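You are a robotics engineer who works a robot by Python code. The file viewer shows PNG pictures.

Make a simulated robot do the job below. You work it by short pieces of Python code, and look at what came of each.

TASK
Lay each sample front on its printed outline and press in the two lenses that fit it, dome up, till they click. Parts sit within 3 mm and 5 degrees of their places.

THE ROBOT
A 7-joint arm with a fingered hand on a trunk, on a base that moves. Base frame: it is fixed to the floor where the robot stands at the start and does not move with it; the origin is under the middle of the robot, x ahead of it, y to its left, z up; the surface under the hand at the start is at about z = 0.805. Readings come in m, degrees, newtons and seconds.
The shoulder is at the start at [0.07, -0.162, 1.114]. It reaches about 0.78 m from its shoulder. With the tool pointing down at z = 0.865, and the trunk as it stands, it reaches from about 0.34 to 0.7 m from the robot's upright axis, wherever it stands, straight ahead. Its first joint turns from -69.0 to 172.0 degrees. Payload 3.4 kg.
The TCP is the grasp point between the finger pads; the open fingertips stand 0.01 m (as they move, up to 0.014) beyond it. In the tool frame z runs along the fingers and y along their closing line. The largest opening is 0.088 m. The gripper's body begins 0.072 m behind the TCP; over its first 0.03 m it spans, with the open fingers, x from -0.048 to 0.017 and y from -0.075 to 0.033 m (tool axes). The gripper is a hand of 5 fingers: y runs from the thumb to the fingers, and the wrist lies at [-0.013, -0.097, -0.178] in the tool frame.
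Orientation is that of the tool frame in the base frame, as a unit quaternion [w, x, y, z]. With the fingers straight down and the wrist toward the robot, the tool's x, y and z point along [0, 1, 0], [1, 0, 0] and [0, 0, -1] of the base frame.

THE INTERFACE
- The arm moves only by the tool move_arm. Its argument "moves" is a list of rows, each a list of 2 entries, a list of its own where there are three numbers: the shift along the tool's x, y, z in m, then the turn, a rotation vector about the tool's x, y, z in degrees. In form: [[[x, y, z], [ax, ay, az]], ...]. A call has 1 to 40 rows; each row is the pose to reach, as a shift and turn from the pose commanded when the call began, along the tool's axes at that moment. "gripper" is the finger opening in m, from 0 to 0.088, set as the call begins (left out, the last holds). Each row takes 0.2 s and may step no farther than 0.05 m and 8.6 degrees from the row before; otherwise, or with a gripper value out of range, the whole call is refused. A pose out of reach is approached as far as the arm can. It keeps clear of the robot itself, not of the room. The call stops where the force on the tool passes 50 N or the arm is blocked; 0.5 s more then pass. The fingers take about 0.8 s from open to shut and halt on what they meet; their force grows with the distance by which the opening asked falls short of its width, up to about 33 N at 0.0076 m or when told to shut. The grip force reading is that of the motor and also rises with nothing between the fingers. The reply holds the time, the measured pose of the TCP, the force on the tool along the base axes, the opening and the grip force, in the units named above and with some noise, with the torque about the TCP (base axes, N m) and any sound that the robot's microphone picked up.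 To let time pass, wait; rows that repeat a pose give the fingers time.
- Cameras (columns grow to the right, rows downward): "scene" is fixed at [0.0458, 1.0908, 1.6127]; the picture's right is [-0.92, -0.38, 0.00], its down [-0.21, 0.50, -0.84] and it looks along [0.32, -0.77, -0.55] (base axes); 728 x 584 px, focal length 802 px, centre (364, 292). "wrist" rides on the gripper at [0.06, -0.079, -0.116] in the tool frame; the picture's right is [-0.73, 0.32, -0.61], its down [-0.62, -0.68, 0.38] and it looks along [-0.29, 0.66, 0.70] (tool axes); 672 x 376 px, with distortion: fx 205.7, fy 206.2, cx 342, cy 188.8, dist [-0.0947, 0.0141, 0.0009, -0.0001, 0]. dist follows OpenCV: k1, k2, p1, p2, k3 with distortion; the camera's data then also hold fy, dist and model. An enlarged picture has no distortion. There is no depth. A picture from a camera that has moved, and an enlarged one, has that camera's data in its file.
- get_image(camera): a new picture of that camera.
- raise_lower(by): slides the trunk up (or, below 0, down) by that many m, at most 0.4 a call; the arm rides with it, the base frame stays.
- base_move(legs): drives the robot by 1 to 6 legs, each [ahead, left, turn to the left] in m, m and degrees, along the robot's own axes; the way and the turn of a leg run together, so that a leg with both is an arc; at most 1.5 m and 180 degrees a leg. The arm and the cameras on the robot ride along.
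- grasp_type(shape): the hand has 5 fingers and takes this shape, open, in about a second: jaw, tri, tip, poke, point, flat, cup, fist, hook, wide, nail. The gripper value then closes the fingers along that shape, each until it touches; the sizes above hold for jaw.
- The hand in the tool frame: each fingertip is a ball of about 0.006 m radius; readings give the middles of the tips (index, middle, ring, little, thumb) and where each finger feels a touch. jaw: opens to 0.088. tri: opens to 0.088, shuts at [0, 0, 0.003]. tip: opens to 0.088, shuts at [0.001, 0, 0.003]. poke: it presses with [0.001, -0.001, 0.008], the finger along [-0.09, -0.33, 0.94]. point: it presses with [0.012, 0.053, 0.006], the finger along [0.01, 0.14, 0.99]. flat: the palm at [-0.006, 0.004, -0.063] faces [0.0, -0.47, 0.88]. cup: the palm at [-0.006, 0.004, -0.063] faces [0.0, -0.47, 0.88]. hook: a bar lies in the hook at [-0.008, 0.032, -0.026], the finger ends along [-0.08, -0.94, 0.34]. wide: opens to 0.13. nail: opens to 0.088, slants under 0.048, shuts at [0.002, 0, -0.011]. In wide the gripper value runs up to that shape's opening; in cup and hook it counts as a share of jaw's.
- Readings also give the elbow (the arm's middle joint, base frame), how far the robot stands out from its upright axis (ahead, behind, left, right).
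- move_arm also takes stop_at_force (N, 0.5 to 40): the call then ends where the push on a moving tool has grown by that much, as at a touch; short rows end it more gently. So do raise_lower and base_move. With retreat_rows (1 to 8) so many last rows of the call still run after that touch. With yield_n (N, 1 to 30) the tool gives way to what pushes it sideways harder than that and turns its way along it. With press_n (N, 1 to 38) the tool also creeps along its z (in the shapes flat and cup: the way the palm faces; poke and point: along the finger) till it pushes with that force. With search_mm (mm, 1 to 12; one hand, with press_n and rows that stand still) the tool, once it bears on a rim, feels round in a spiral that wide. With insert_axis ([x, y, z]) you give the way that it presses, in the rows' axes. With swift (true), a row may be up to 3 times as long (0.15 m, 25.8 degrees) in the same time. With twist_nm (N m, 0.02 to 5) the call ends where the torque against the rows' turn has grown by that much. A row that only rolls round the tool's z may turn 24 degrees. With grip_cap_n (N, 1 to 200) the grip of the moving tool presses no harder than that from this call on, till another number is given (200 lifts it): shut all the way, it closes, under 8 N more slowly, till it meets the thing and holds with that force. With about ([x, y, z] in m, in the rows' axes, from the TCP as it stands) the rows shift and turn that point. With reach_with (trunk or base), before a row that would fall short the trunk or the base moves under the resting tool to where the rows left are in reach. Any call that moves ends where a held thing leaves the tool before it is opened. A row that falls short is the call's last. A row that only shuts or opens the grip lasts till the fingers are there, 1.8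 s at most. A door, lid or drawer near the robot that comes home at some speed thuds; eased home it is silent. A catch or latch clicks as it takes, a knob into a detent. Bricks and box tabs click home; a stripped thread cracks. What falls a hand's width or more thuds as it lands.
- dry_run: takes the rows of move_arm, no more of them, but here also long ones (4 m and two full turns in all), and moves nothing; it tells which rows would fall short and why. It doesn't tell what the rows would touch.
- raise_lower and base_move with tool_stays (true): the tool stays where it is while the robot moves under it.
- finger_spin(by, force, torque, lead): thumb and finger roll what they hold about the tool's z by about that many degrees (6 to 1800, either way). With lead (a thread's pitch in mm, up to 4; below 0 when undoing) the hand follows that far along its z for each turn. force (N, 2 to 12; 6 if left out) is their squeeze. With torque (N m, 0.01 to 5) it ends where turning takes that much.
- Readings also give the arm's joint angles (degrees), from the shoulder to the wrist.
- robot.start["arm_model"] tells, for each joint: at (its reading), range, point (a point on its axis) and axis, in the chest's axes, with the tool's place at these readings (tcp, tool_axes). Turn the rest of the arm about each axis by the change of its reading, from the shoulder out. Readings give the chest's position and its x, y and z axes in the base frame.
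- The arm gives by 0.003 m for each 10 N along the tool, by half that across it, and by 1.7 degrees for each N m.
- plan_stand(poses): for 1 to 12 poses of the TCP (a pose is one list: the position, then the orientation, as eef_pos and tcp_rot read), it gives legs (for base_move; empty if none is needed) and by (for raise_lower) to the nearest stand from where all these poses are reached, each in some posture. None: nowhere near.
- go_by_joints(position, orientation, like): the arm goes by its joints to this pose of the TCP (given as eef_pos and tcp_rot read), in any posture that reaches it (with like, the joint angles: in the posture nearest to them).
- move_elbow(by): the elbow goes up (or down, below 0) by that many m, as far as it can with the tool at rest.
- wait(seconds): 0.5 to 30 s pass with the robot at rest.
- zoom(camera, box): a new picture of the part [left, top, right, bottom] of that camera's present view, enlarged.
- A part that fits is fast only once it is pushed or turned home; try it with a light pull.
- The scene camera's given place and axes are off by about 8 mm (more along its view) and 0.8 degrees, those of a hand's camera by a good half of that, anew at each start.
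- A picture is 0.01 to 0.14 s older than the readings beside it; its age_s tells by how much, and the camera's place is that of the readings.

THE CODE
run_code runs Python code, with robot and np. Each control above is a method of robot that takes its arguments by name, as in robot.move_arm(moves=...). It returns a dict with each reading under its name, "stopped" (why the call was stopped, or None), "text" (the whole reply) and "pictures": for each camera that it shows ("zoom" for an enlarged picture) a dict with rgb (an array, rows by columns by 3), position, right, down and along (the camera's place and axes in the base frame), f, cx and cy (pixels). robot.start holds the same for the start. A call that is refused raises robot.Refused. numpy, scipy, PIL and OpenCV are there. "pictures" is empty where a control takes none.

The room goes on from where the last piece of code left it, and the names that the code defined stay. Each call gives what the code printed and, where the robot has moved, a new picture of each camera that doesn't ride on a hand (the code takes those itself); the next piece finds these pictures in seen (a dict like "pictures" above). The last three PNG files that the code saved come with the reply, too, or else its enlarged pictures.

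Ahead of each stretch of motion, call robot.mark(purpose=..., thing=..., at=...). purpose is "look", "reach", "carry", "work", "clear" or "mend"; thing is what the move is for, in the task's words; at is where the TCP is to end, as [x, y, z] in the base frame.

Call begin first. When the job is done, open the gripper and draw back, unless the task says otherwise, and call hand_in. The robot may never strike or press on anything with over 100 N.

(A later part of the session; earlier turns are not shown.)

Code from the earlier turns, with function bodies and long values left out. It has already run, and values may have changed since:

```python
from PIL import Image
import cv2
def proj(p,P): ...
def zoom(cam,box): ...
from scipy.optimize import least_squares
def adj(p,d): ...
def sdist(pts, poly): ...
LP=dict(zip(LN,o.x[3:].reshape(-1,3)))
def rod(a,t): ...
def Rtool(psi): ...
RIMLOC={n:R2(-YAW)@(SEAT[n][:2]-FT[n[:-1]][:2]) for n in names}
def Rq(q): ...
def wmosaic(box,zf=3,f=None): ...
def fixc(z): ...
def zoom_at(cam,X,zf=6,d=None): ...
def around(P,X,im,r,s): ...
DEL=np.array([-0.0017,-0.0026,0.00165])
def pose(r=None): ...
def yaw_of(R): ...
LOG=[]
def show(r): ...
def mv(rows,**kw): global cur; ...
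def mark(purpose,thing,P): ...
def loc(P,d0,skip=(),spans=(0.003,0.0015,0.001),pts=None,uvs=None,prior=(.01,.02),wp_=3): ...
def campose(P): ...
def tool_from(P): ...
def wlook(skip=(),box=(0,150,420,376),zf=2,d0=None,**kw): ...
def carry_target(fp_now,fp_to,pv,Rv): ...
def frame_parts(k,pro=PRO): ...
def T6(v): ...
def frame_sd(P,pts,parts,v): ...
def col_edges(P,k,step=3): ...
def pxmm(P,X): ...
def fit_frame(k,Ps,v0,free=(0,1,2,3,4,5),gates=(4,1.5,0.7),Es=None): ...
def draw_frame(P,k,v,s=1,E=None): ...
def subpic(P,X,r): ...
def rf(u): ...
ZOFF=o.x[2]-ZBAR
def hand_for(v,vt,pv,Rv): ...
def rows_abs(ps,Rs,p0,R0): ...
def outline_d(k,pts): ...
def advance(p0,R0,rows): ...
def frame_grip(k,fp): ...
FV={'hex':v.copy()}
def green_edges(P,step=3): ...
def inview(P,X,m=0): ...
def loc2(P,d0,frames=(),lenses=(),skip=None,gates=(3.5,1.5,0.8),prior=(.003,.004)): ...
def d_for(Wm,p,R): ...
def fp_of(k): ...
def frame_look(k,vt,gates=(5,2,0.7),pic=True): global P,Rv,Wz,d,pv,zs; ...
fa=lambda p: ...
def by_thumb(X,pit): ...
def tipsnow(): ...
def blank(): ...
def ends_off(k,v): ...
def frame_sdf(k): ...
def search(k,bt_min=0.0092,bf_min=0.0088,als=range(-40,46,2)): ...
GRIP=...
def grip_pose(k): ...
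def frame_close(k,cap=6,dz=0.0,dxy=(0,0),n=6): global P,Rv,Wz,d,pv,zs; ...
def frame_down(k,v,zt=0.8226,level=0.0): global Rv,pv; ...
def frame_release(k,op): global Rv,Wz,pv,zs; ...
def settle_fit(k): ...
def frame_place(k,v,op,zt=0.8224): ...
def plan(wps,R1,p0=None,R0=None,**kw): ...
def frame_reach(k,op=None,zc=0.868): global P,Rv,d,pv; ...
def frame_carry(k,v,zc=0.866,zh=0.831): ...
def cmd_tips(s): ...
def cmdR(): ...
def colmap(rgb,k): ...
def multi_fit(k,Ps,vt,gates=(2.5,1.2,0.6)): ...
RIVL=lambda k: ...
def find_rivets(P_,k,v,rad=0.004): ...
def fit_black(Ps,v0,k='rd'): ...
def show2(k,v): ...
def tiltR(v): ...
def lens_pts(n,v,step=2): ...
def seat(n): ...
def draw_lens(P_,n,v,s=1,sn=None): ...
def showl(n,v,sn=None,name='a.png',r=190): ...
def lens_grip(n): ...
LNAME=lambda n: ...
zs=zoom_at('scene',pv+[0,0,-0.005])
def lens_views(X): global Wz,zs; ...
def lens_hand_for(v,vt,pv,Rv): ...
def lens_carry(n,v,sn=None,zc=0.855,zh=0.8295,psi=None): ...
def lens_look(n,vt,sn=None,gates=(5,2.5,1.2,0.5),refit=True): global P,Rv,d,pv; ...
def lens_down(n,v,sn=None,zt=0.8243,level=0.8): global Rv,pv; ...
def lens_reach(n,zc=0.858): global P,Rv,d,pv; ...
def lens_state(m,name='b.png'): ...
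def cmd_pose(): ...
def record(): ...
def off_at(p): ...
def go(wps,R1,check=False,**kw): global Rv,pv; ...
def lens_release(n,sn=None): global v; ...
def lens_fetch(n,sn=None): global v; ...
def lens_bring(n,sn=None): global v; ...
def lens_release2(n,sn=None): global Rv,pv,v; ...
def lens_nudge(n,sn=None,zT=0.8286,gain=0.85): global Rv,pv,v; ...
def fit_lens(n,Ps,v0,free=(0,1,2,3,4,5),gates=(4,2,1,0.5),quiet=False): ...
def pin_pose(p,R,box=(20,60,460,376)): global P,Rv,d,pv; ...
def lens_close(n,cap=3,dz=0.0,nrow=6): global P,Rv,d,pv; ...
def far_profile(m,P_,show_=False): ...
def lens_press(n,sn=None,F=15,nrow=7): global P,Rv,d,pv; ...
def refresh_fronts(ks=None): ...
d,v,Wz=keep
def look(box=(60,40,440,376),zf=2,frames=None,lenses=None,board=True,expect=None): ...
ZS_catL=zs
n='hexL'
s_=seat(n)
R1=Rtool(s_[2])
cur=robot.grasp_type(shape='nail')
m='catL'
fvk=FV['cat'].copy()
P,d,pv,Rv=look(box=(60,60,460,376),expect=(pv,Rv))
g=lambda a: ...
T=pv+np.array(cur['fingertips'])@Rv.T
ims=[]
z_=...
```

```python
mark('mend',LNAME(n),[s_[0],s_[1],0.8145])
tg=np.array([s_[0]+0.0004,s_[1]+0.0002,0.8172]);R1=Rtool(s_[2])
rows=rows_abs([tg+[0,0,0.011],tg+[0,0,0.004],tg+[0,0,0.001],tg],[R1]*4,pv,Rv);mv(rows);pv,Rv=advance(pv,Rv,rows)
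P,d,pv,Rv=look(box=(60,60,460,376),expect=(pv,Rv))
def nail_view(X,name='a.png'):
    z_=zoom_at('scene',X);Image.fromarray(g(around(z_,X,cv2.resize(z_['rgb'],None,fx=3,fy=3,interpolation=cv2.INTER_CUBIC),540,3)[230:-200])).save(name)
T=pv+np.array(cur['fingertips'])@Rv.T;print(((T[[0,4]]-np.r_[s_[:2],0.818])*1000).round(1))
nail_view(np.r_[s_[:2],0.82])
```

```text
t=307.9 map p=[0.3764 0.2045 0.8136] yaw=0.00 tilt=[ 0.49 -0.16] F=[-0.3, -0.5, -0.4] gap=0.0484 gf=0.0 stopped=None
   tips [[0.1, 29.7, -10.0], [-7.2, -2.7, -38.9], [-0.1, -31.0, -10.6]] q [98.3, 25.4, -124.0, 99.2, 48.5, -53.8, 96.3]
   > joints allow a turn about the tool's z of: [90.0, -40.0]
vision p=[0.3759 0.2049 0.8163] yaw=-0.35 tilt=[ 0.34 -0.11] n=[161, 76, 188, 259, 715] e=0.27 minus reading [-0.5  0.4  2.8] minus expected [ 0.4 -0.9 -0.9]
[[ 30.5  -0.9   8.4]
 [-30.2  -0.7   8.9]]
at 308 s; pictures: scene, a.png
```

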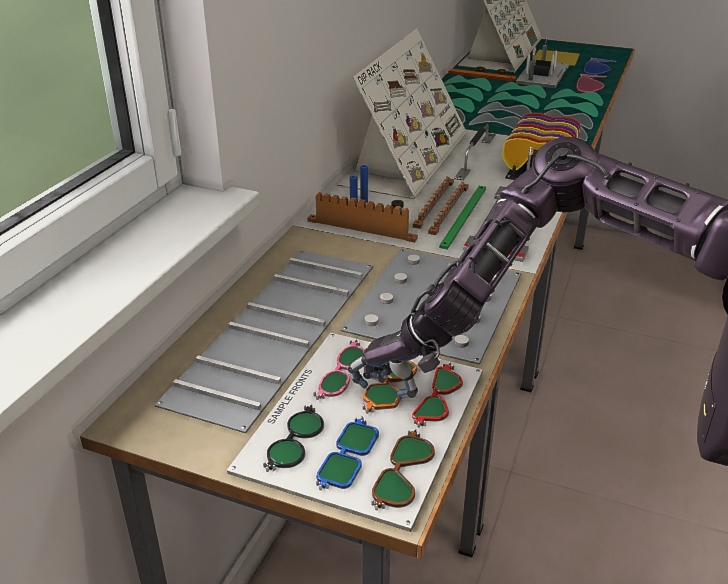

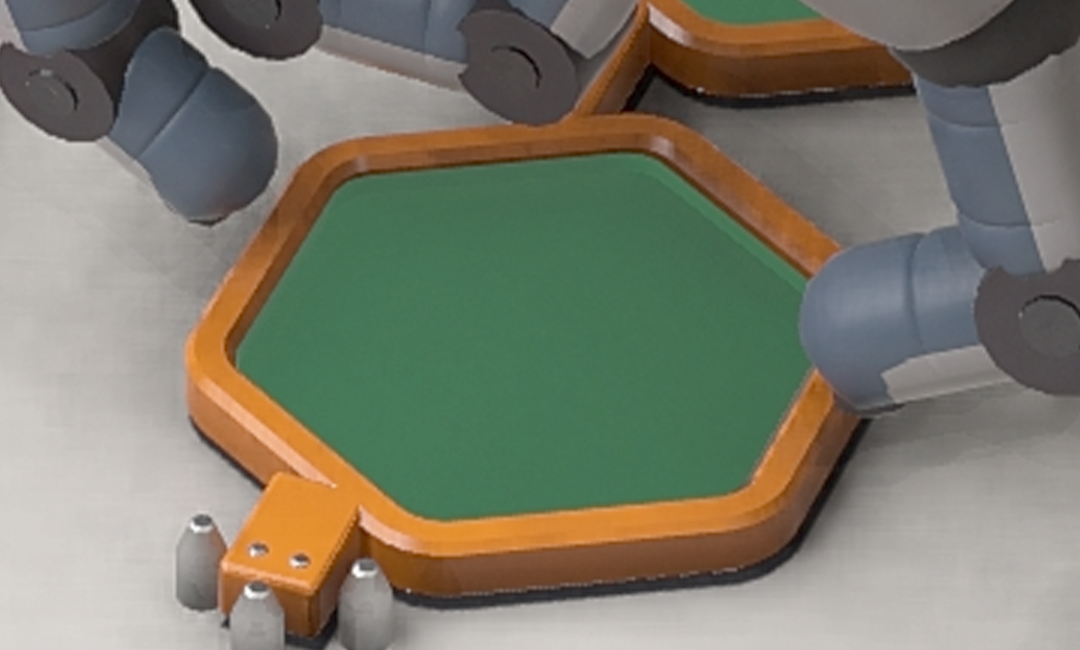

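```python
mv([[[0,0,0],[0,0,0]]]*5,gripper=0.043,press_n=3,grip_cap_n=5)
P,d,pv,Rv=look(box=(60,60,460,376),expect=(pose()[0]+[-0.001,0.001,0.0027],pose()[1]))
T=pv+np.array(cur['fingertips'])@Rv.T;print(((T[[0,4]]-np.r_[s_[:2],0.818])*1000).round(1))
def touches():
    import re
    l=[x for x in cur['text'].split('\n') if x.startswith('touch')]
    if not l: return []
    return [pv+Rv@np.array(eval(t)) for t in re.findall(r'\[[-0-9., e]+\]',l[0])]
print([((t-np.r_[s_[:2],0.818])*1000).round(1) for t in touches()])
nail_view(np.r_[s_[:2],0.82])
```

```text
t=309.3 map p=[0.3761 0.2036 0.8111] yaw=0.00 tilt=[ 0.65 -0.16] F=[-0.5, -0.7, 3.4] gap=0.0434 gf=0.0 stopped=None
   tips [[1.3, 27.3, -11.0], [-7.2, -2.7, -38.9], [-0.3, -27.8, -11.8]] q [97.9, 25.2, -124.0, 98.9, 48.2, -53.8, 96.4]
   > mean force: [-0.46, -0.29, 2.06]
   > touch: [[0.0028, 0.026, -0.0041], -, -, -, [-0.0032, -0.0256, -0.0044]]
   > joints allow a turn about the tool's z of: [90.0, -40.0]
vision p=[0.3759 0.2054 0.814 ] yaw=-0.31 tilt=[ 0.41 -0.18] n=[147, 75, 174, 260, 716] e=0.27 minus reading [-0.2  1.8  2.9] minus expected [0.8 0.8 0.2]
[[ 28.    0.9   7.1]
 [-27.1  -0.4   7.7]]
[array([26.7,  2.4,  0.2]), array([-24.9,  -3.3,   0.3])]
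at 309 s; pictures: scene, a.png
```

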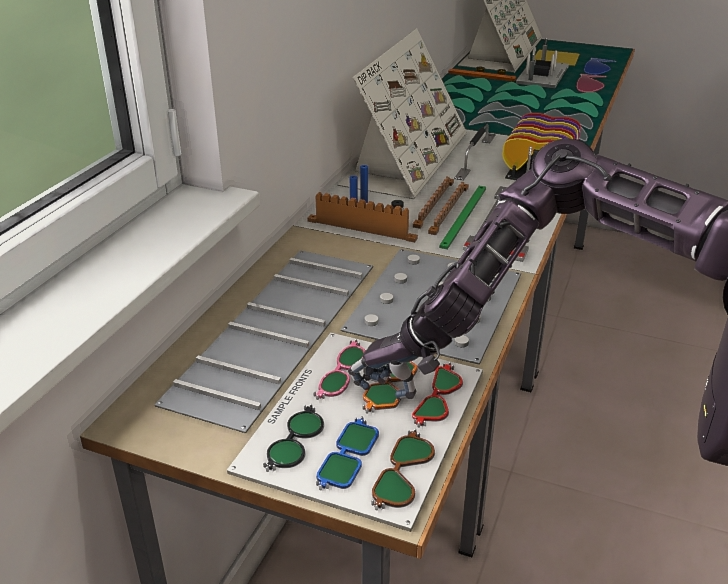

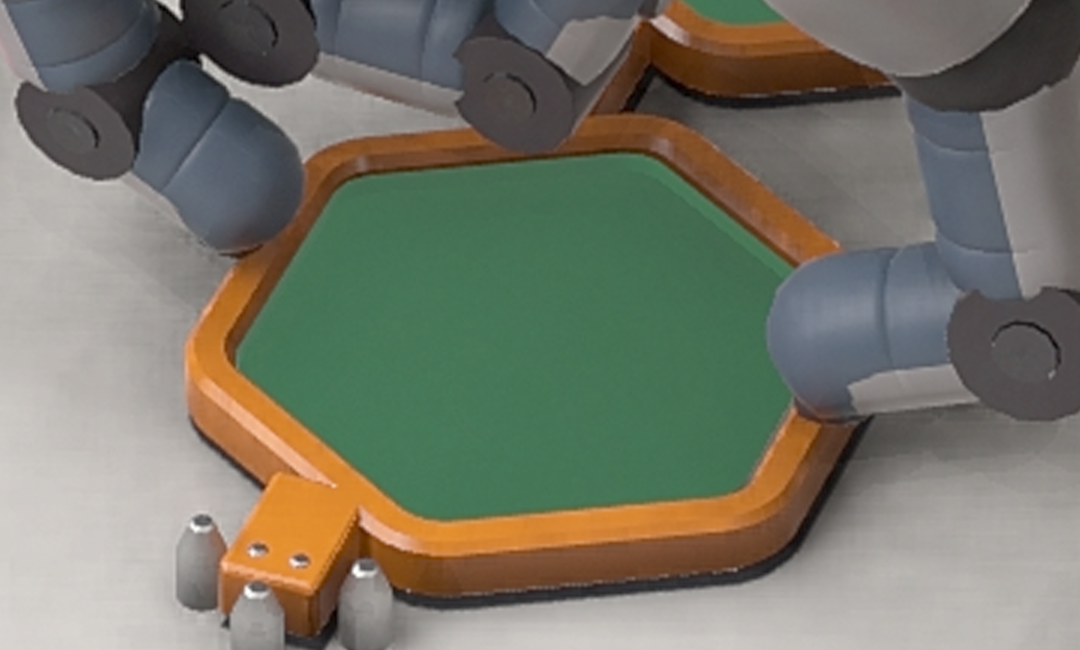

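```python
mv([[[0,-0.0006,0.0005],[0,0,0]]]*5,gripper=0.034,press_n=4,grip_cap_n=5)
P,d,pv,Rv=look(box=(60,60,460,376),expect=(pose()[0]+[-0.001,0.001,0.0027],pose()[1]))
T=pv+np.array(cur['fingertips'])@Rv.T;print(((T[[0,4]]-np.r_[s_[:2],0.818])*1000).round(1))
print([((t-np.r_[s_[:2],0.818])*1000).round(1) for t in touches()])
nail_view(np.r_[s_[:2],0.82])
```

```text
t=310.6 map p=[0.3765 0.2048 0.8098] yaw=-0.16 tilt=[ 0.49 -0.16] F=[-0.3, -0.6, 0.4] gap=0.0288 gf=4.6 stopped=stopped in row 3: the held thing left the tool; the commanded pose is now the measured one
   tips [[2.1, 19.3, -11.7], [-6.9, -2.9, -46.4], [0.9, -18.6, -11.8]] q [97.7, 25.3, -124.0, 99.1, 47.9, -53.9, 96.6]
   > mean force: [-0.39, -0.19, 3.46]
   > touch: [[0.0056, 0.0156, -0.0046], -, -, -, -]
   > joints allow a turn about the tool's z of: [90.0, -40.0]
   > stopped in row 3: the held thing left the tool; the commanded pose is now the measured one
vision p=[0.3754 0.2053 0.8126] yaw=-0.35 tilt=[ 0.34 -0.12] n=[133, 69, 173, 272, 714] e=0.26 minus reading [-1.1  0.5  2.9] minus expected [-0.1 -0.5  0.2]
[[ 19.5   1.6   6.4]
 [-18.4   0.6   6.4]]
[array([15.8,  5.2, -0.7])]
at 311 s; pictures: scene, a.png
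```

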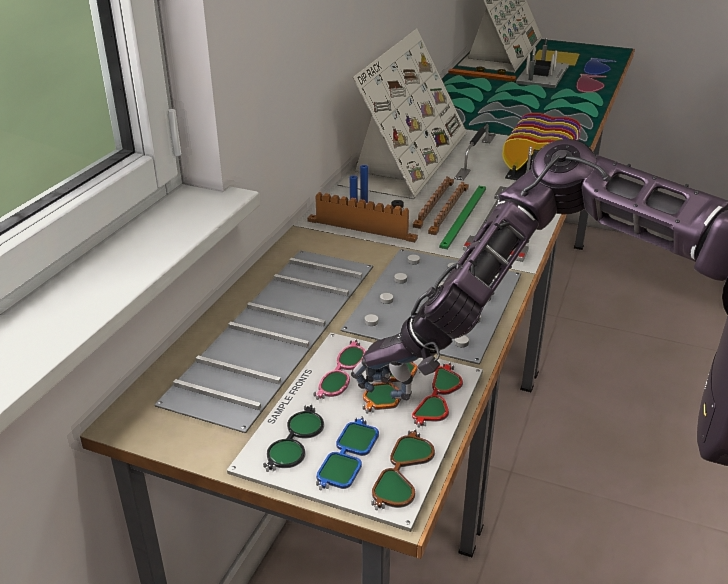

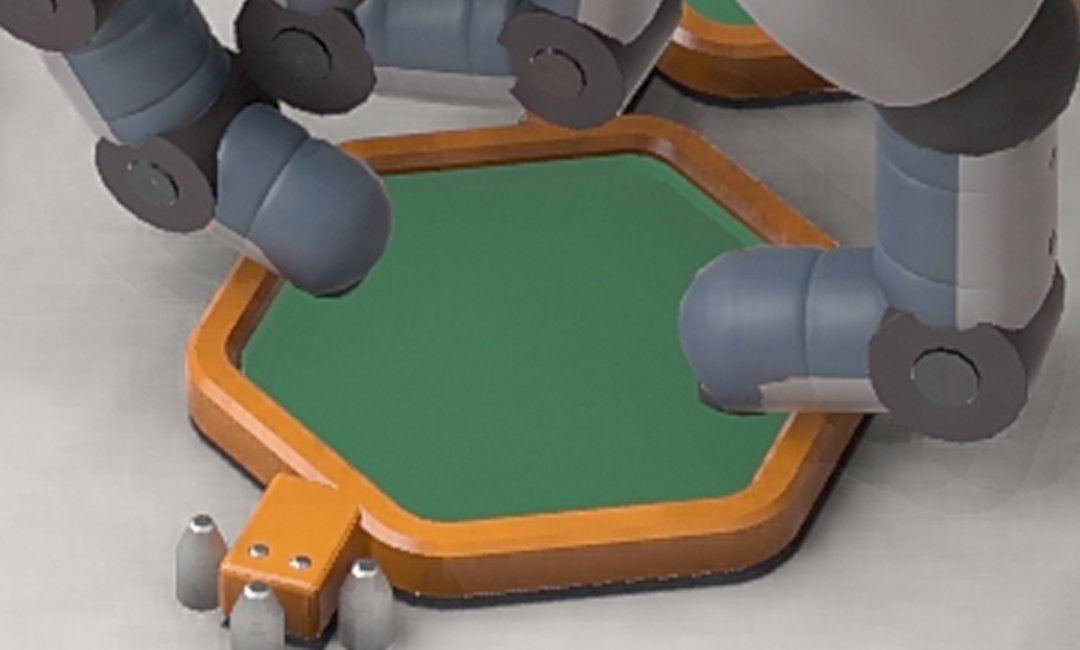

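```python
import re
for i,L in enumerate(LOG):
    t=L['text'];c=float(re.search(r'clock: ([0-9.]+)',t).group(1))
    if c>110: break
    if 'eef_pos' not in L: continue
    p=np.array(L['eef_pos'])+DEL;R=Rq(L['tcp_rot']);tl=[x for x in t.split('\n') if x.startswith('touch')];T=np.array(L['fingertips'])
    print(i,c,p.round(4).tolist(),'yaw',round(np.degrees(yaw_of(R))),'Fz',L['ft_force'][2],'gap',L['finger_gap'],'gf',L['gripper_force'],'tips',(T[[0,1,4]][:,1:]*1000).round(1).tolist(),tl[0][6:].replace('0.0','.0').replace('-, ','') if tl else '',(L.get('stopped') or '')[:50])
```

```text
0 6.6 [0.5735, 0.2294, 0.8538] yaw 0 Fz 0.5 gap 0.0615 gf 0.0 tips [[37.6, 3.2], [37.2, 3.7], [-37.8, 2.0]]  
1 8.0 [0.5794, 0.2316, 0.8242] yaw 0 Fz 2.2 gap 0.0615 gf 0.0 tips [[37.6, 3.2], [37.2, 3.7], [-37.8, 2.0]]  [[.0051, .0419, .009], -] 
2 9.4 [0.5776, 0.232, 0.825] yaw 0 Fz 5.6 gap 0.0524 gf 10.0 tips [[29.4, 3.4], [29.5, 3.8], [-34.9, 2.9]]  [[.0067, .031, .0073], [-.0069, .0251, .004], [.0008, -.0349, .0069]] 
3 12.3 [0.3779, 0.1379, 0.8364] yaw 0 Fz -0.7 gap 0.042 gf 9.7 tips [[25.6, 2.5], [26.3, 2.9], [-29.8, 3.1]]  [[.0077, .0225, .0035], [-.0075, .0226, .0035], [-.005, -.0325, .0095]] 
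4 13.9 [0.38, 0.1353, 0.8224] yaw -1 Fz 3.4 gap 0.0413 gf 10.3 tips [[25.6, 2.5], [25.7, 3.7], [-29.8, 3.1]]  [[.0071, .0216, .0038], [-.0092, .0229, .0059], [-.0034, -.0321, .0106]] 
5 16.3 [0.3794, 0.1336, 0.847] yaw 0 Fz -1.0 gap 0.0619 gf 0.1 tips [[36.4, 3.2], [36.5, 2.9], [-38.1, 2.2]]  
6 18.9 [0.5792, -0.0754, 0.8386] yaw 0 Fz -0.2 gap 0.0326 gf 0.1 tips [[21.3, 3.4], [20.8, 3.3], [-22.0, 2.1]]  
7 19.9 [0.5808, -0.0752, 0.8214] yaw 0 Fz 0.8 gap 0.0326 gf 0.1 tips [[21.3, 3.4], [20.8, 3.3], [-22.0, 2.1]]  
8 21.5 [0.5806, -0.0752, 0.8218] yaw 0 Fz 0.7 gap 0.0064 gf 0.0 tips [[11.1, 5.0], [10.9, 4.1], [-11.4, 3.4]]  [[.0111, .0082, .0048], [-.0108, .0077, .0036], [-.0002, -.0096, .0021]] 
9 22.6 [0.5815, -0.0754, 0.833] yaw 0 Fz 0.7 gap 0.0039 gf 5.7 tips [[9.8, 3.0], [9.5, 2.8], [-6.5, 1.8]]  [[.0102, .0056, .0023], [-.0093, .0073, .0026], [.0, -.0033, .0012]] 
10 25.5 [0.4651, 0.1692, 0.8312] yaw -1 Fz -0.1 gap 0.0039 gf 6.2 tips [[9.8, 3.0], [9.1, 3.5], [-6.5, 1.8]]  [[.0097, .0064, .003], [-.0097, .0057, .0034], [.0005, -.004, .0008]] 
11 26.8 [0.4653, 0.1705, 0.8206] yaw -1 Fz -0.6 gap 0.0039 gf 6.0 tips [[9.8, 3.0], [9.1, 3.5], [-6.5, 1.8]]  [[.0098, .0053, .0028], [-.0105, .0061, .0028], [.0, -.0046, .0022]] 
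12 29.4 [0.4657, 0.1707, 0.82] yaw -1 Fz 0.6 gap 0.0343 gf 0.0 tips [[22.9, 3.2], [23.3, 2.7], [-24.6, 1.9]]  [[.0086, .0238, .0097], [.0007, -.0243, .002]] 
13 31.0 [0.4733, 0.1714, 0.8268] yaw 4 Fz -0.1 gap 0.019 gf 0.1 tips [[12.2, 1.9], [12.5, 2.2], [-9.7, 0.3]]  [[.0012, -.0105, -.001]] 
14 33.0 [0.4777, 0.1715, 0.8206] yaw 4 Fz 1.0 gap 0.0185 gf 0.1 tips [[14.5, 2.6], [14.7, 3.2], [-15.3, 1.7]]  [[.0014, -.0159, .0046]] 
15 34.8 [0.4743, 0.1724, 0.8202] yaw 4 Fz 6.8 gap 0.0191 gf 0.0 tips [[14.5, 2.6], [15.6, 2.7], [-14.2, 1.8]]  [[.0017, -.0163, .0072]] 
16 37.2 [0.5117, 0.257, 0.8192] yaw 1 Fz 4.0 gap 0.0205 gf 0.0 tips [[14.5, 2.6], [15.6, 2.7], [-14.5, 2.5]]  [[.0035, -.0168, .0069]] 
17 39.1 [0.4978, 0.2574, 0.8198] yaw 1 Fz 2.0 gap 0.0201 gf 0.0 tips [[14.5, 2.6], [15.6, 2.7], [-18.2, 2.3]]  [[.0006, -.0215, .0098]] 
18 40.9 [0.4946, 0.2254, 0.8206] yaw 0 Fz -1.1 gap 0.0529 gf 0.1 tips [[31.4, 4.1], [32.6, 2.6], [-32.7, 2.2]]  
19 42.5 [0.4944, 0.2258, 0.8202] yaw 0 Fz 1.3 gap 0.0384 gf 3.8 tips [[23.6, 2.8], [25.9, 3.2], [-26.7, 1.5]]  [[.0062, .0218, .0039], [-.0037, .0245, .0076], [.0009, -.0232, .0052]] 
20 44.5 [0.4971, 0.2238, 0.8302] yaw 0 Fz 1.5 gap 0.0287 gf 3.8 tips [[20.2, 3.4], [19.6, 3.2], [-16.0, 0.6]]  [[.0074, .0164, .0036], [-.006, .0169, .0041], -] stopped in row 7: the held thing left the tool; th
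21 55.1 [0.5112, 0.2221, 0.8216] yaw 0 Fz 0.2 gap 0.0156 gf 0.2 tips [[13.9, 3.4], [14.2, 2.9], [-13.9, 3.2]]  
22 58.0 [0.5107, 0.0528, 0.8214] yaw 0 Fz 0.2 gap 0.0149 gf 0.1 tips [[13.9, 3.4], [14.4, 4.0], [-13.9, 3.2]]  
23 59.2 [0.5111, 0.0565, 0.8334] yaw 0 Fz 0.5 gap 0.0149 gf 0.2 tips [[13.9, 3.4], [14.4, 4.0], [-13.9, 3.2]]  
24 60.7 [0.496, 0.0693, 0.8182] yaw -3 Fz -0.8 gap 0.0531 gf 0.0 tips [[32.9, 3.9], [32.0, 3.6], [-33.0, 3.2]]  
25 62.1 [0.4968, 0.0699, 0.816] yaw -3 Fz 0.8 gap 0.0386 gf 5.6 tips [[25.3, 4.3], [24.4, 3.3], [-27.3, 2.1]]  [[.0067, .0208, .0032], [-.0063, .0198, .0022], [.0015, -.0231, .0019]] 
26 63.9 [0.4571, 0.129, 0.8344] yaw 0 Fz 0.0 gap 0.0387 gf 6.5 tips [[25.1, 3.0], [24.4, 3.3], [-27.3, 2.1]]  [[.0064, .0213, .0029], [-.006, .0198, .0024], [-.0007, -.023, .0025]] 
27 65.2 [0.458, 0.1328, 0.821] yaw -1 Fz 0.1 gap 0.0387 gf 6.5 tips [[25.1, 3.0], [24.4, 3.3], [-27.3, 2.1]]  [[.0072, .0213, .0024], [-.0063, .0194, .0031], [-.0002, -.0227, .0014]] 
28 66.5 [0.4579, 0.1328, 0.821] yaw -1 Fz -0.8 gap 0.0546 gf 0.2 tips [[32.5, 3.2], [33.3, 3.3], [-33.6, 3.6]]  
29 67.7 [0.4564, 0.1301, 0.843] yaw -1 Fz 0.2 gap 0.0546 gf 0.1 tips [[32.5, 3.2], [33.3, 3.3], [-33.6, 3.6]]  
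30 70.4 [0.6704, -0.0745, 0.8248] yaw 0 Fz 0.7 gap 0.0253 gf 0.0 tips [[18.7, 4.3], [19.1, 2.6], [-19.5, 2.8]]  
31 72.0 [0.6681, -0.0739, 0.82] yaw 0 Fz 1.0 gap 0.0095 gf 5.1 tips [[9.6, 4.4], [11.6, 4.3], [-12.3, 3.0]]  [[.0099, .0083, .0035], [-.0101, .0089, .0028], [.0001, -.0081, .0032]] 
32 76.2 [0.3107, 0.339, 0.8328] yaw -2 Fz -0.7 gap 0.0092 gf 4.9 tips [[9.6, 4.4], [10.8, 2.9], [-12.3, 3.0]]  [[.0104, .0071, .0039], [-.0095, .0092, .0035], [.0005, -.0081, .0029]] 
33 77.6 [0.307, 0.341, 0.8206] yaw -1 Fz 0.1 gap 0.0092 gf 4.5 tips [[9.6, 4.4], [10.8, 2.9], [-12.3, 3.0]]  [[.0104, .0071, .0045], [-.0106, .0089, .0031], [-.0007, -.0078, .0026]] 
34 79.3 [0.3069, 0.3414, 0.8204] yaw -1 Fz 0.5 gap 0.0286 gf 0.3 tips [[20.8, 4.0], [20.4, 2.7], [-21.9, 2.8]]  
35 82.6 [0.6535, 0.2433, 0.8254] yaw 4 Fz 5.0 gap 0.0645 gf 5.2 tips [[37.3, 4.1], [37.6, 2.6], [-37.9, 3.0]]  [[-.0093, .0376, .0097], [-.0041, -.043, .0094]] 
36 83.7 [0.6525, 0.2442, 0.825] yaw 4 Fz 0.2 gap 0.0651 gf 0.1 tips [[37.3, 4.1], [37.7, 3.8], [-37.9, 3.0]]  stopped in row 1: the held thing left the tool; th
37 84.5 [0.6526, 0.2474, 0.8264] yaw 4 Fz -0.2 gap 0.0651 gf 0.1 tips [[37.3, 4.1], [37.7, 3.8], [-37.9, 3.0]]  
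38 87.3 [0.6532, 0.2474, 0.821] yaw 4 Fz -0.2 gap 0.0475 gf 6.2 tips [[25.4, 3.5], [24.6, 2.9], [-34.1, 3.1]]  [[.0063, .0204, .0036], [-.0085, .0222, .003], [-.0004, -.0298, .0037]] 
39 90.3 [0.3813, 0.3182, 0.833] yaw 4 Fz -1.0 gap 0.0475 gf 5.8 tips [[24.0, 3.5], [24.6, 2.9], [-34.1, 3.1]]  [[.0065, .0211, .003], [-.0068, .0214, .0029], [.0002, -.0303, .0029]] 
40 91.7 [0.3791, 0.321, 0.8189] yaw 4 Fz 0.1 gap 0.0469 gf 6.0 tips [[23.9, 4.3], [24.6, 2.9], [-34.1, 3.1]]  [[.0064, .0198, .0041], [-.0076, .0201, .0029], [-.0001, -.0301, .0025]] 
41 93.1 [0.3791, 0.3212, 0.819] yaw 4 Fz 0.2 gap 0.0687 gf 0.1 tips [[39.5, 3.8], [38.5, 3.4], [-40.2, 2.9]]  
42 96.6 [0.6549, 0.0591, 0.8232] yaw 31 Fz 0.5 gap 0.0687 gf 0.0 tips [[39.5, 3.8], [38.5, 3.4], [-40.2, 2.9]]  
43 98.9 [0.6551, 0.0654, 0.8224] yaw 31 Fz -0.3 gap 0.0492 gf 5.7 tips [[30.0, 4.4], [29.5, 3.8], [-31.5, 2.4]]  [[.0068, .0256, .0043], [-.0054, .0258, .0034], [.0014, -.0275, .0033]] 
44 101.9 [0.4602, 0.3072, 0.8358] yaw 31 Fz 0.0 gap 0.0484 gf 6.4 tips [[30.0, 4.4], [29.5, 3.8], [-30.9, 3.3]]  [[.0073, .0259, .0034], [-.0055, .0255, .0029], [.0015, -.0265, .0035]] 
45 103.3 [0.458, 0.3059, 0.8202] yaw 31 Fz 0.0 gap 0.0484 gf 5.8 tips [[30.0, 4.4], [30.3, 2.8], [-30.9, 3.3]]  [[.0078, .0259, .0032], [-.0065, .0263, .0034], [.0007, -.0268, .0027]] 
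46 104.4 [0.458, 0.3059, 0.8202] yaw 31 Fz 0.5 gap 0.0673 gf 0.0 tips [[39.0, 4.5], [38.6, 3.0], [-39.8, 2.2]]  
47 107.2 [0.5758, 0.0662, 0.825] yaw 36 Fz -0.2 gap 0.0625 gf 0.0 tips [[35.6, 3.5], [36.7, 2.6], [-36.4, 2.9]]  
48 108.9 [0.5756, 0.0624, 0.8218] yaw 36 Fz 0.1 gap 0.0444 gf 6.1 tips [[26.6, 2.9], [23.5, 2.7], [-31.2, 2.7]]  [[.008, .0219, .0026], [-.0061, .0204, .0029], [-.0007, -.0276, .0036]]
at 311 s; pictures: none, as the robot has not moved
```

```python
def fit_puck(c0,show_=None):
    z_=zoom_at('scene',np.r_[c0,0.814]);a=cv2.GaussianBlur(z_['rgb'].astype(np.float32).mean(2),(0,0),0.8)
    u0=proj(z_,np.r_[c0,0.818]);top_=a[int(u0[1]),int(u0[0])];bgv=np.median(a[max(0,int(u0[1])-110):int(u0[1])-70,int(u0[0])-40:int(u0[0])+40])
    mk=(a>(top_*0.62+bgv*0.38)).astype(np.uint8);nl,lab=cv2.connectedComponents(mk);mk=(lab==lab[int(u0[1]),int(u0[0])]).astype(np.uint8)
    e=max(cv2.findContours(mk,cv2.RETR_EXTERNAL,cv2.CHAIN_APPROX_NONE)[0],key=len)[:,0,:].astype(float)
    th=np.linspace(0,2*np.pi,90,endpoint=False);cir=lambda c,r,z:np.c_[c[0]+r*np.cos(th),c[1]+r*np.sin(th),np.full(90,z)]
    o=least_squares(lambda u:sdist(e,proj(z_,cir(u[:2],u[2],0.8179))),np.r_[c0,0.012],x_scale=1e-3,loss='soft_l1',f_scale=0.7)
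    im=cv2.resize(z_['rgb'],None,fx=3,fy=3,interpolation=cv2.INTER_CUBIC).copy()
    for zz_,col in ((0.8179,(255,0,0)),(0.8095,(0,255,255)),(0.8085,(255,255,0))):
        cv2.polylines(im,[np.round(((proj(z_,cir(o.x[:2],o.x[2],zz_))+0.5)*3-0.5)*16).astype(np.int32)],True,col,1,cv2.LINE_AA,4)
    return o.x,around(z_,np.r_[o.x[:2],0.814],im,170,3)
ims=[];PUCK={}
for m in ('sqL','catL','ovL','hexL'):
    PUCK[m],im=fit_puck(LP[m][:2]);print(m,PUCK[m].round(4));ims.append(im)
Image.fromarray(np.hstack(ims)).save('a.png')
Image.fromarray(zoom('scene',[330,230,540,398])['rgb']).save('b.png')
```

```text
sqL [0.4657 0.0234 0.0115]
catL [ 0.4654 -0.0512  0.0115]
ovL [ 0.4652 -0.1258  0.0115]
hexL [ 0.465  -0.2004  0.0113]
at 311 s; pictures: a.png, b.png
```

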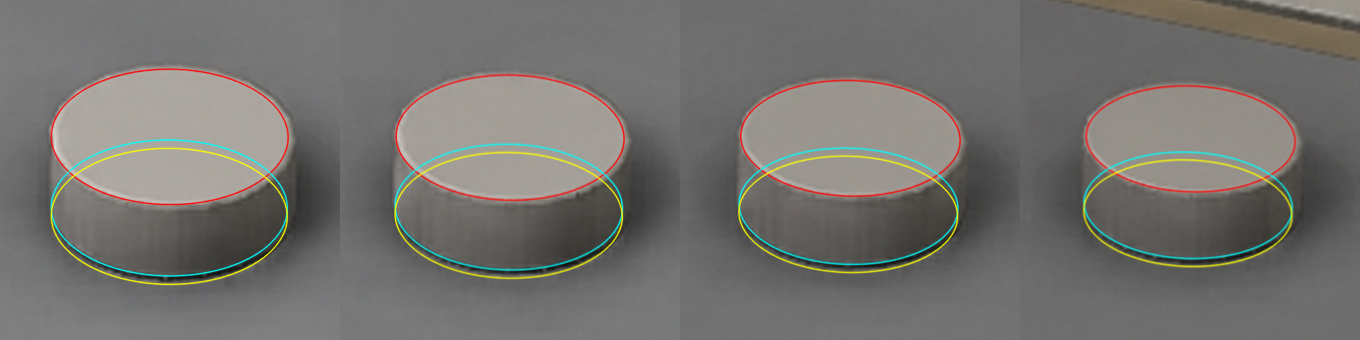

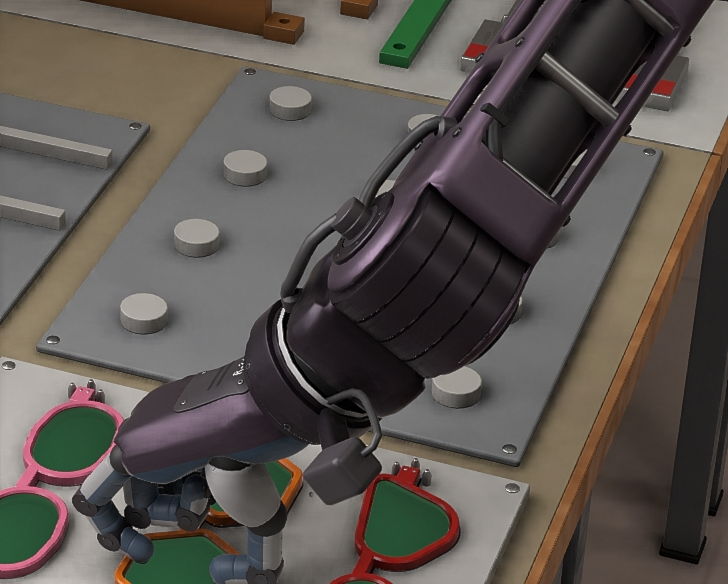

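```python
k='hex';sR=seat('hexR')
GRIP['hex']=(0.0,RIMLOC['hexR']+[0.0008,0.003],0.055)
tg,R1=grip_pose(k);tg[2]=0.8215;print(tg)
mark('mend','orange sample front',tg)
go([[pv[0],pv[1],0.842],[tg[0],tg[1],0.842]],R1,check=True,v0=0.008,acc=0.011,v1=0.006,rad=0.025,rot=(0.1,0.9),gripper=0.04)
print(cur['stopped'])
if not cur['stopped']:
    cur=robot.grasp_type(shape='tri');show(cur)
    go([tg+[0,0,0.003]],R1,check=True,v0=0.004,acc=0.003,v1=0.002,gripper=0.067)
    P,d,pv,Rv=look(box=(60,60,460,376),expect=(pv,Rv))
    zs=zoom_at('scene',FV[k][:3]+[-0.009,-0.01,0]);Wz=adj(wmosaic([170,140,430,335],3.2),d)
    fv,E=fit_frame(k,[zs,Wz],FV[k],free=(0,1,3),gates=(2,1.2,0.6));FV[k]=fv
    T=pv+np.array(cur['fingertips'])@Rv.T;print('tips rel. right rim',((T[[0,1,4]]-np.r_[seat('hexR')[:2],0.812])*1000).round(1).tolist())
    nail_view(np.r_[seat('hexR')[:2],0.82])
```

```text
[0.37568086 0.13799934 0.8215    ]
t=312.2 map p=[0.376  0.1355 0.8398] yaw=-0.08 tilt=[ 0.16 -0.32] F=[0.1, 0.0, -0.2] gap=0.0396 gf=0.0 stopped=None
   tips [[1.7, 26.3, -9.3], [-6.8, -2.6, -40.2], [0.1, -27.4, -10.6]] q [101.7, 37.5, -123.1, 103.8, 50.4, -52.2, 86.6]
   > joints allow a turn about the tool's z of: [90.0, -30.0]
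None
t=313.1 map p=[0.3761 0.1358 0.8398] yaw=-0.08 tilt=[ 0.08 -0.4 ] F=[-0.1, -0.1, -0.2] gap=0.0791 gf=0.1 stopped=None
   tips [[6.8, 47.0, 3.3], [-8.0, 45.0, 3.5], [0.5, -48.9, 1.3]] q [101.7, 37.5, -123.1, 103.8, 50.3, -52.2, 86.6]
t=316.1 map p=[0.3762 0.1373 0.8216] yaw=-0.08 tilt=[ 0.16 -0.32] F=[0.6, 0.0, 0.6] gap=0.0673 gf=0.0 stopped=None
   tips [[7.1, 37.7, 4.1], [-8.7, 38.9, 2.1], [0.3, -38.2, 2.2]] q [99.1, 37.0, -123.0, 102.7, 47.8, -51.6, 87.9]
   > joints allow a turn about the tool's z of: [100.0, -30.0]
vision p=[0.3758 0.1381 0.8247] yaw=-0.24 tilt=[-0.2  -0.54] n=[240, 155, 449, 494] e=0.31 minus reading [-0.4  0.8  3.1] minus expected [0.1 0.1 0.2]
hex: xyz=[0.3841 0.1704 0.813 ] yaw,roll,pitch=[-0.15  0.    0.  ] n=[476, 430] med=0.12mm
tips rel. right rim [[38.8, 10.0, 8.9], [39.9, -5.8, 11.0], [-37.1, 3.5, 10.1]]
at 316 s; pictures: scene, a.png
```

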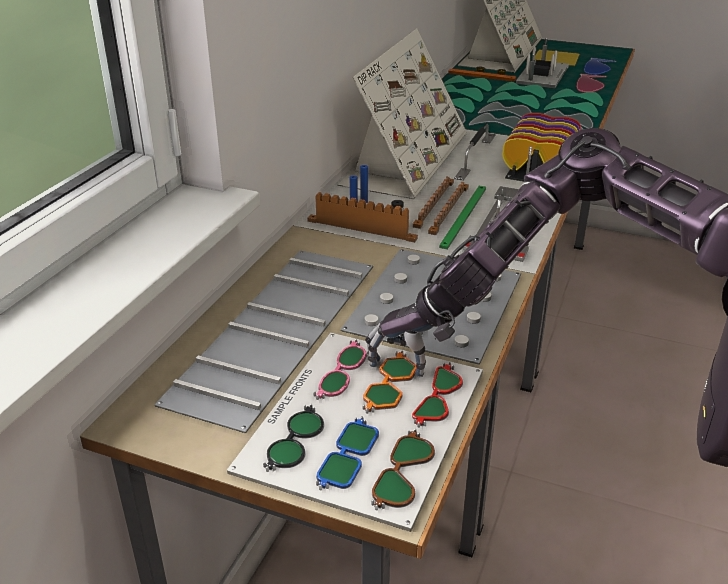

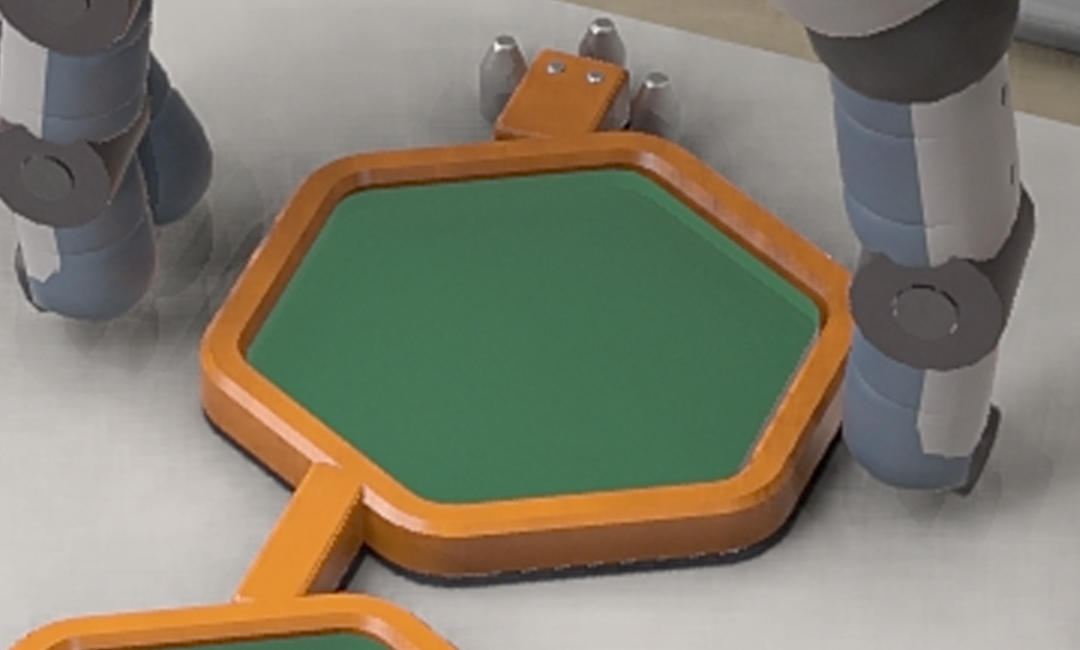

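```python
tg2=np.r_[seat('hexR')[:2]+[0.0003,0.003],0.8218];R1=Rtool(FV[k][3])@rod([1,0,0],np.radians(-0.5))
rows=rows_abs([tg2]*5,[R1]*5,pv,Rv);mv(rows,gripper=0.059,press_n=4);pv,Rv=advance(pv,Rv,rows)
P,d,pv,Rv=look(box=(60,60,460,376),expect=(pv,Rv))
T=pv+np.array(cur['fingertips'])@Rv.T;print('tips rel. right rim',((T[[0,1,4]]-np.r_[seat('hexR')[:2],0.812])*1000).round(1).tolist())
print([((t-np.r_[seat('hexR')[:2],0.812])*1000).round(1) for t in touches()])
nail_view(np.r_[seat('hexR')[:2],0.82])
```

```text
t=317.7 map p=[0.3756 0.1368 0.8196] yaw=-0.08 tilt=[ 0.16 -0.32] F=[-0.7, -0.2, 4.7] gap=0.0557 gf=0.7 stopped=None
   tips [[7.1, 35.2, 3.9], [-7.9, 31.8, 3.0], [0.1, -34.5, 2.6]] q [98.6, 37.1, -122.9, 102.7, 47.3, -51.6, 88.1]
   > mean force: [-0.41, 0.04, 3.63]
   > touch: [-, [-0.0099, 0.0312, 0.0086], -, -, [0.0026, -0.037, 0.0097]]
   > joints allow a turn about the tool's z of: [90.0, -30.0]
vision p=[0.3746 0.138  0.8222] yaw=-0.22 tilt=[-0.18 -0.52] n=[246, 161, 459, 479] e=0.33 minus reading [-1.   1.2  2.7] minus expected [-0.4 -0.1  0.4]
tips rel. right rim [[35.1, 9.9, 6.6], [31.7, -5.1, 7.5], [-34.6, 3.2, 7.3]]
[array([31.1, -7.1,  1.9]), array([-37. ,   5.7,   0.2])]
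at 318 s; pictures: scene, a.png
```

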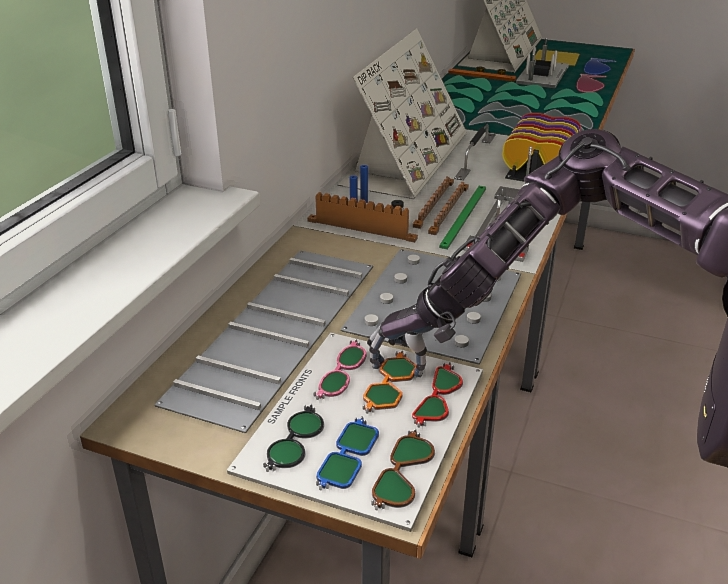

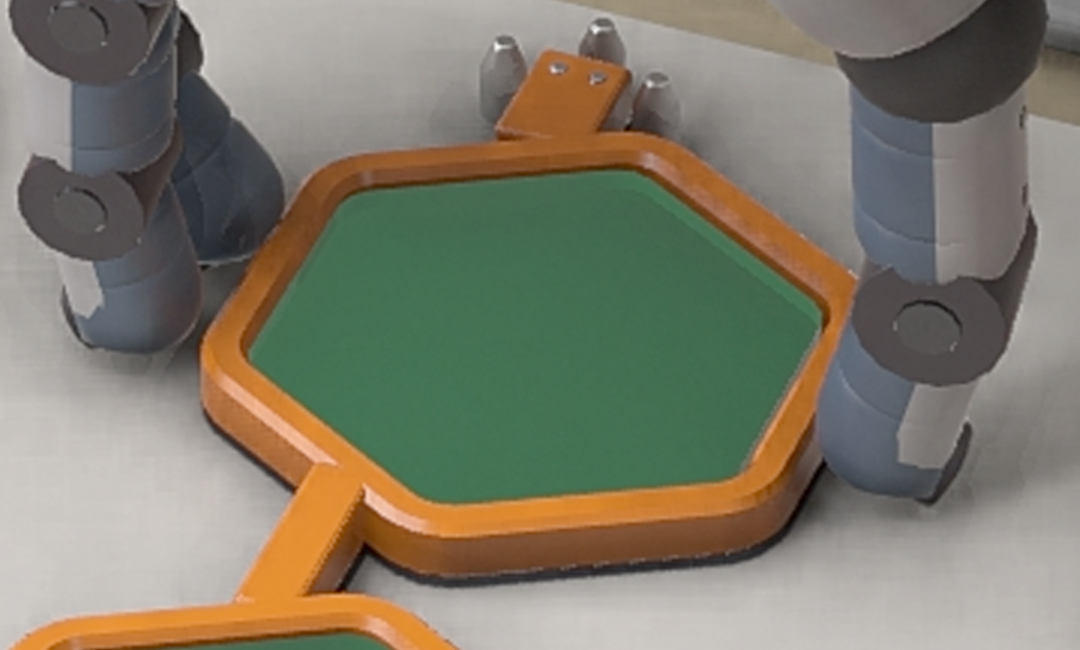

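```python
mv([[[0,0,0],[0,0,0]]]*5,gripper=0.0,grip_cap_n=6,press_n=3)
P,d,pv,Rv=look(box=(60,60,460,376),expect=(pv,Rv))
zs=zoom_at('scene',FV[k][:3]+[-0.009,-0.01,0]);Wz=adj(wmosaic([170,140,430,335],3.2),d)
v,E=fit_frame(k,[zs,Wz],FV[k],gates=(2,1.2,0.6))
def rep():
    c=np.r_[RIMLOC['hexR'],0];T=pv+np.array(cur['fingertips'])@Rv.T
    print('tips rel. right rim',((((T[[0,1,4]]-v[:3])@T6(v))-c+[0,0,ZOFF])*1000).round(1).tolist())
    print('touches',[((((t-v[:3])@T6(v))-c+[0,0,ZOFF])*1000).round(1).tolist() for t in touches()])
rep();nail_view(np.r_[seat('hexR')[:2],0.82])
```

```text
t=318.8 map p=[0.3758 0.1372 0.8198] yaw=-0.08 tilt=[ 0.16 -0.32] F=[-0.4, -0.4, 4.6] gap=0.0527 gf=5.9 stopped=None
   tips [[7.4, 31.7, 3.4], [-8.2, 31.4, 3.0], [-0.1, -32.6, 2.9]] q [98.6, 37.0, -122.8, 102.6, 47.5, -51.7, 88.0]
   > mean force: [-0.25, -0.1, 3.95]
   > touch: [[0.0071, 0.0264, 0.0039], [-0.0077, 0.027, 0.0039], -, -, [0.0013, -0.0298, 0.0056]]
   > joints allow a turn about the tool's z of: [90.0, -30.0]
vision p=[0.3748 0.1384 0.8225] yaw=-0.21 tilt=[-0.23 -0.51] n=[252, 159, 462, 480] e=0.34 minus reading [-1.   1.2  2.6] minus expected [0.2 0.4 0.3]
hex: xyz=[0.3843 0.1704 0.8128] yaw,roll,pitch=[-0.23  0.06  0.21] n=[471, 423] med=0.10mm
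tips rel. right rim [[31.7, 10.7, 7.6], [31.4, -4.9, 8.1], [-32.6, 3.2, 7.4]]
touches [[26.4, 10.4, 7.1], [27.0, -4.4, 7.2], [-29.8, 4.5, 4.7]]
at 319 s; pictures: scene, a.png
```

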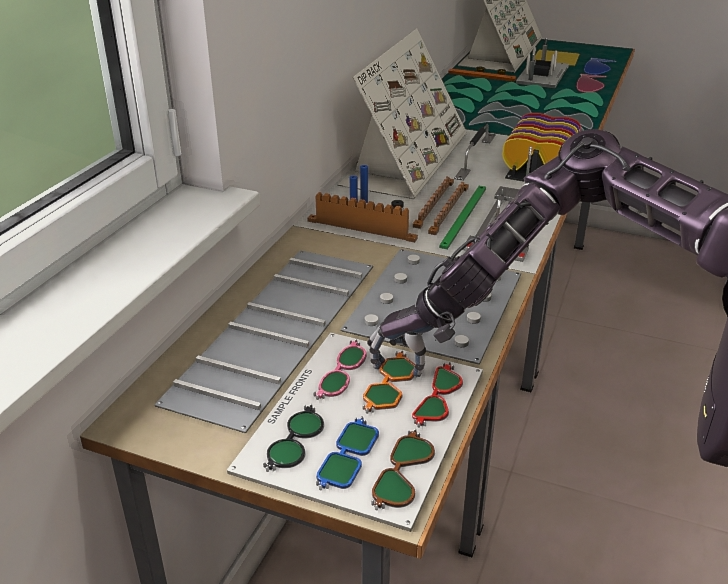

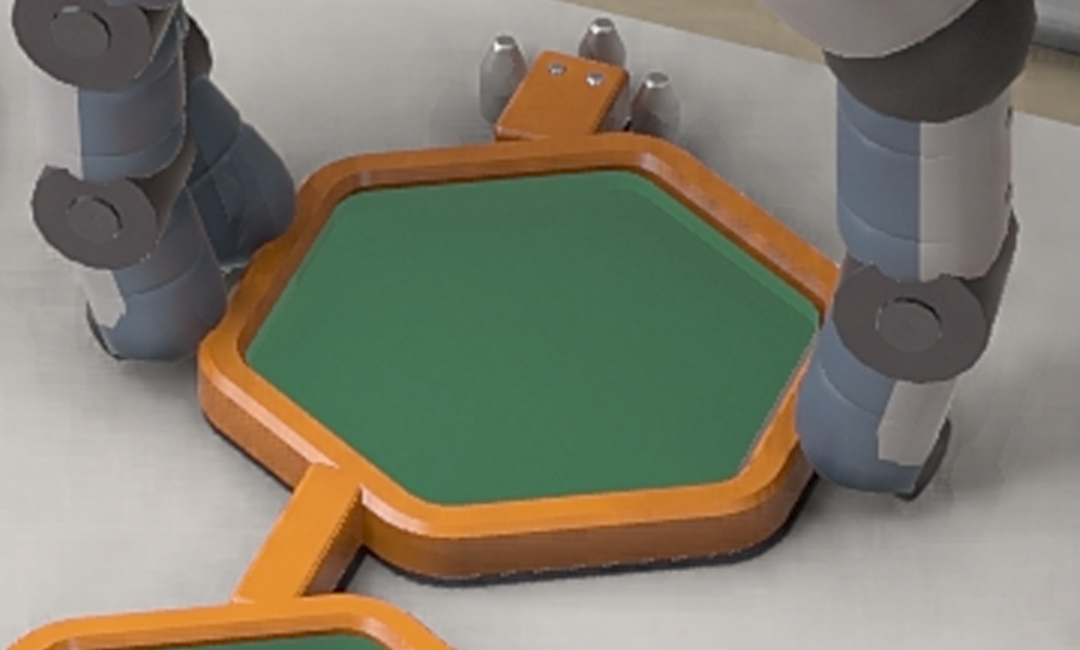

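```python
mark('mend','orange sample front',[0.3835,-0.046,0.82])
def front_look(vt,gates=(3,1.5,0.7),loc=True,box=(60,60,460,376),fr=None):
    global P,d,pv,Rv,zs,Wz,v
    if loc: P,d,pv,Rv=look(box=box,expect=(pv,Rv),frames=fr if fr is not None else ['cat','ov','sq'])
    else: pin_pose(pv,Rv)
    zs=zoom_at('scene',vt[:3]+[-0.009,0,0.002]);Wz=adj(wmosaic([170,140,430,335],3.2),d)
    v,E=fit_frame(k,[zs,Wz],vt,gates=gates);rep()
    Image.fromarray(g(cv2.resize(zs['rgb'],None,fx=1.5,fy=1.5,interpolation=cv2.INTER_CUBIC))).save('a.png')
rows=rows_abs([pv+[0,0,z_] for z_ in (0.0015,0.0035,0.0055)],[Rv]*3,pv,Rv);mv(rows);pv,Rv=advance(pv,Rv,rows)
vt=v.copy();vt[2]+=0.004;front_look(vt)
```

```text
t=319.9 map p=[0.3751 0.136  0.8242] yaw=-0.08 tilt=[ 0.08 -0.4 ] F=[0.4, -0.7, -0.7] gap=0.0421 gf=6.5 stopped=None
   tips [[6.7, 26.1, 3.2], [-7.5, 28.0, 2.8], [-0.2, -25.6, 1.7]] q [99.2, 37.4, -122.6, 103.0, 48.0, -52.0, 87.6]
   > touch: [[0.0072, 0.0272, 0.0087], [-0.0043, 0.0273, 0.0099], -, -, [-0.0043, -0.0283, 0.0082]]
   > joints allow a turn about the tool's z of: [100.0, -30.0]
vision p=[0.3749 0.1377 0.8266] yaw=-0.24 tilt=[-0.19 -0.57] n=[453, 164, 503] e=0.28 minus reading [-0.2  1.7  2.4] minus expected [ 0.2 -0.7 -1.4]
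hex: xyz=[0.3843 0.1702 0.8129] yaw,roll,pitch=[-0.17  0.01  0.31] n=[464, 437] med=0.11mm
tips rel. right rim [[26.1, 9.5, 11.8], [28.0, -4.7, 12.2], [-25.6, 2.6, 12.5]]
touches [[27.3, 9.9, 6.3], [27.4, -1.6, 5.1], [-28.2, -1.5, 6.0]]
at 320 s; pictures: scene, a.png
```

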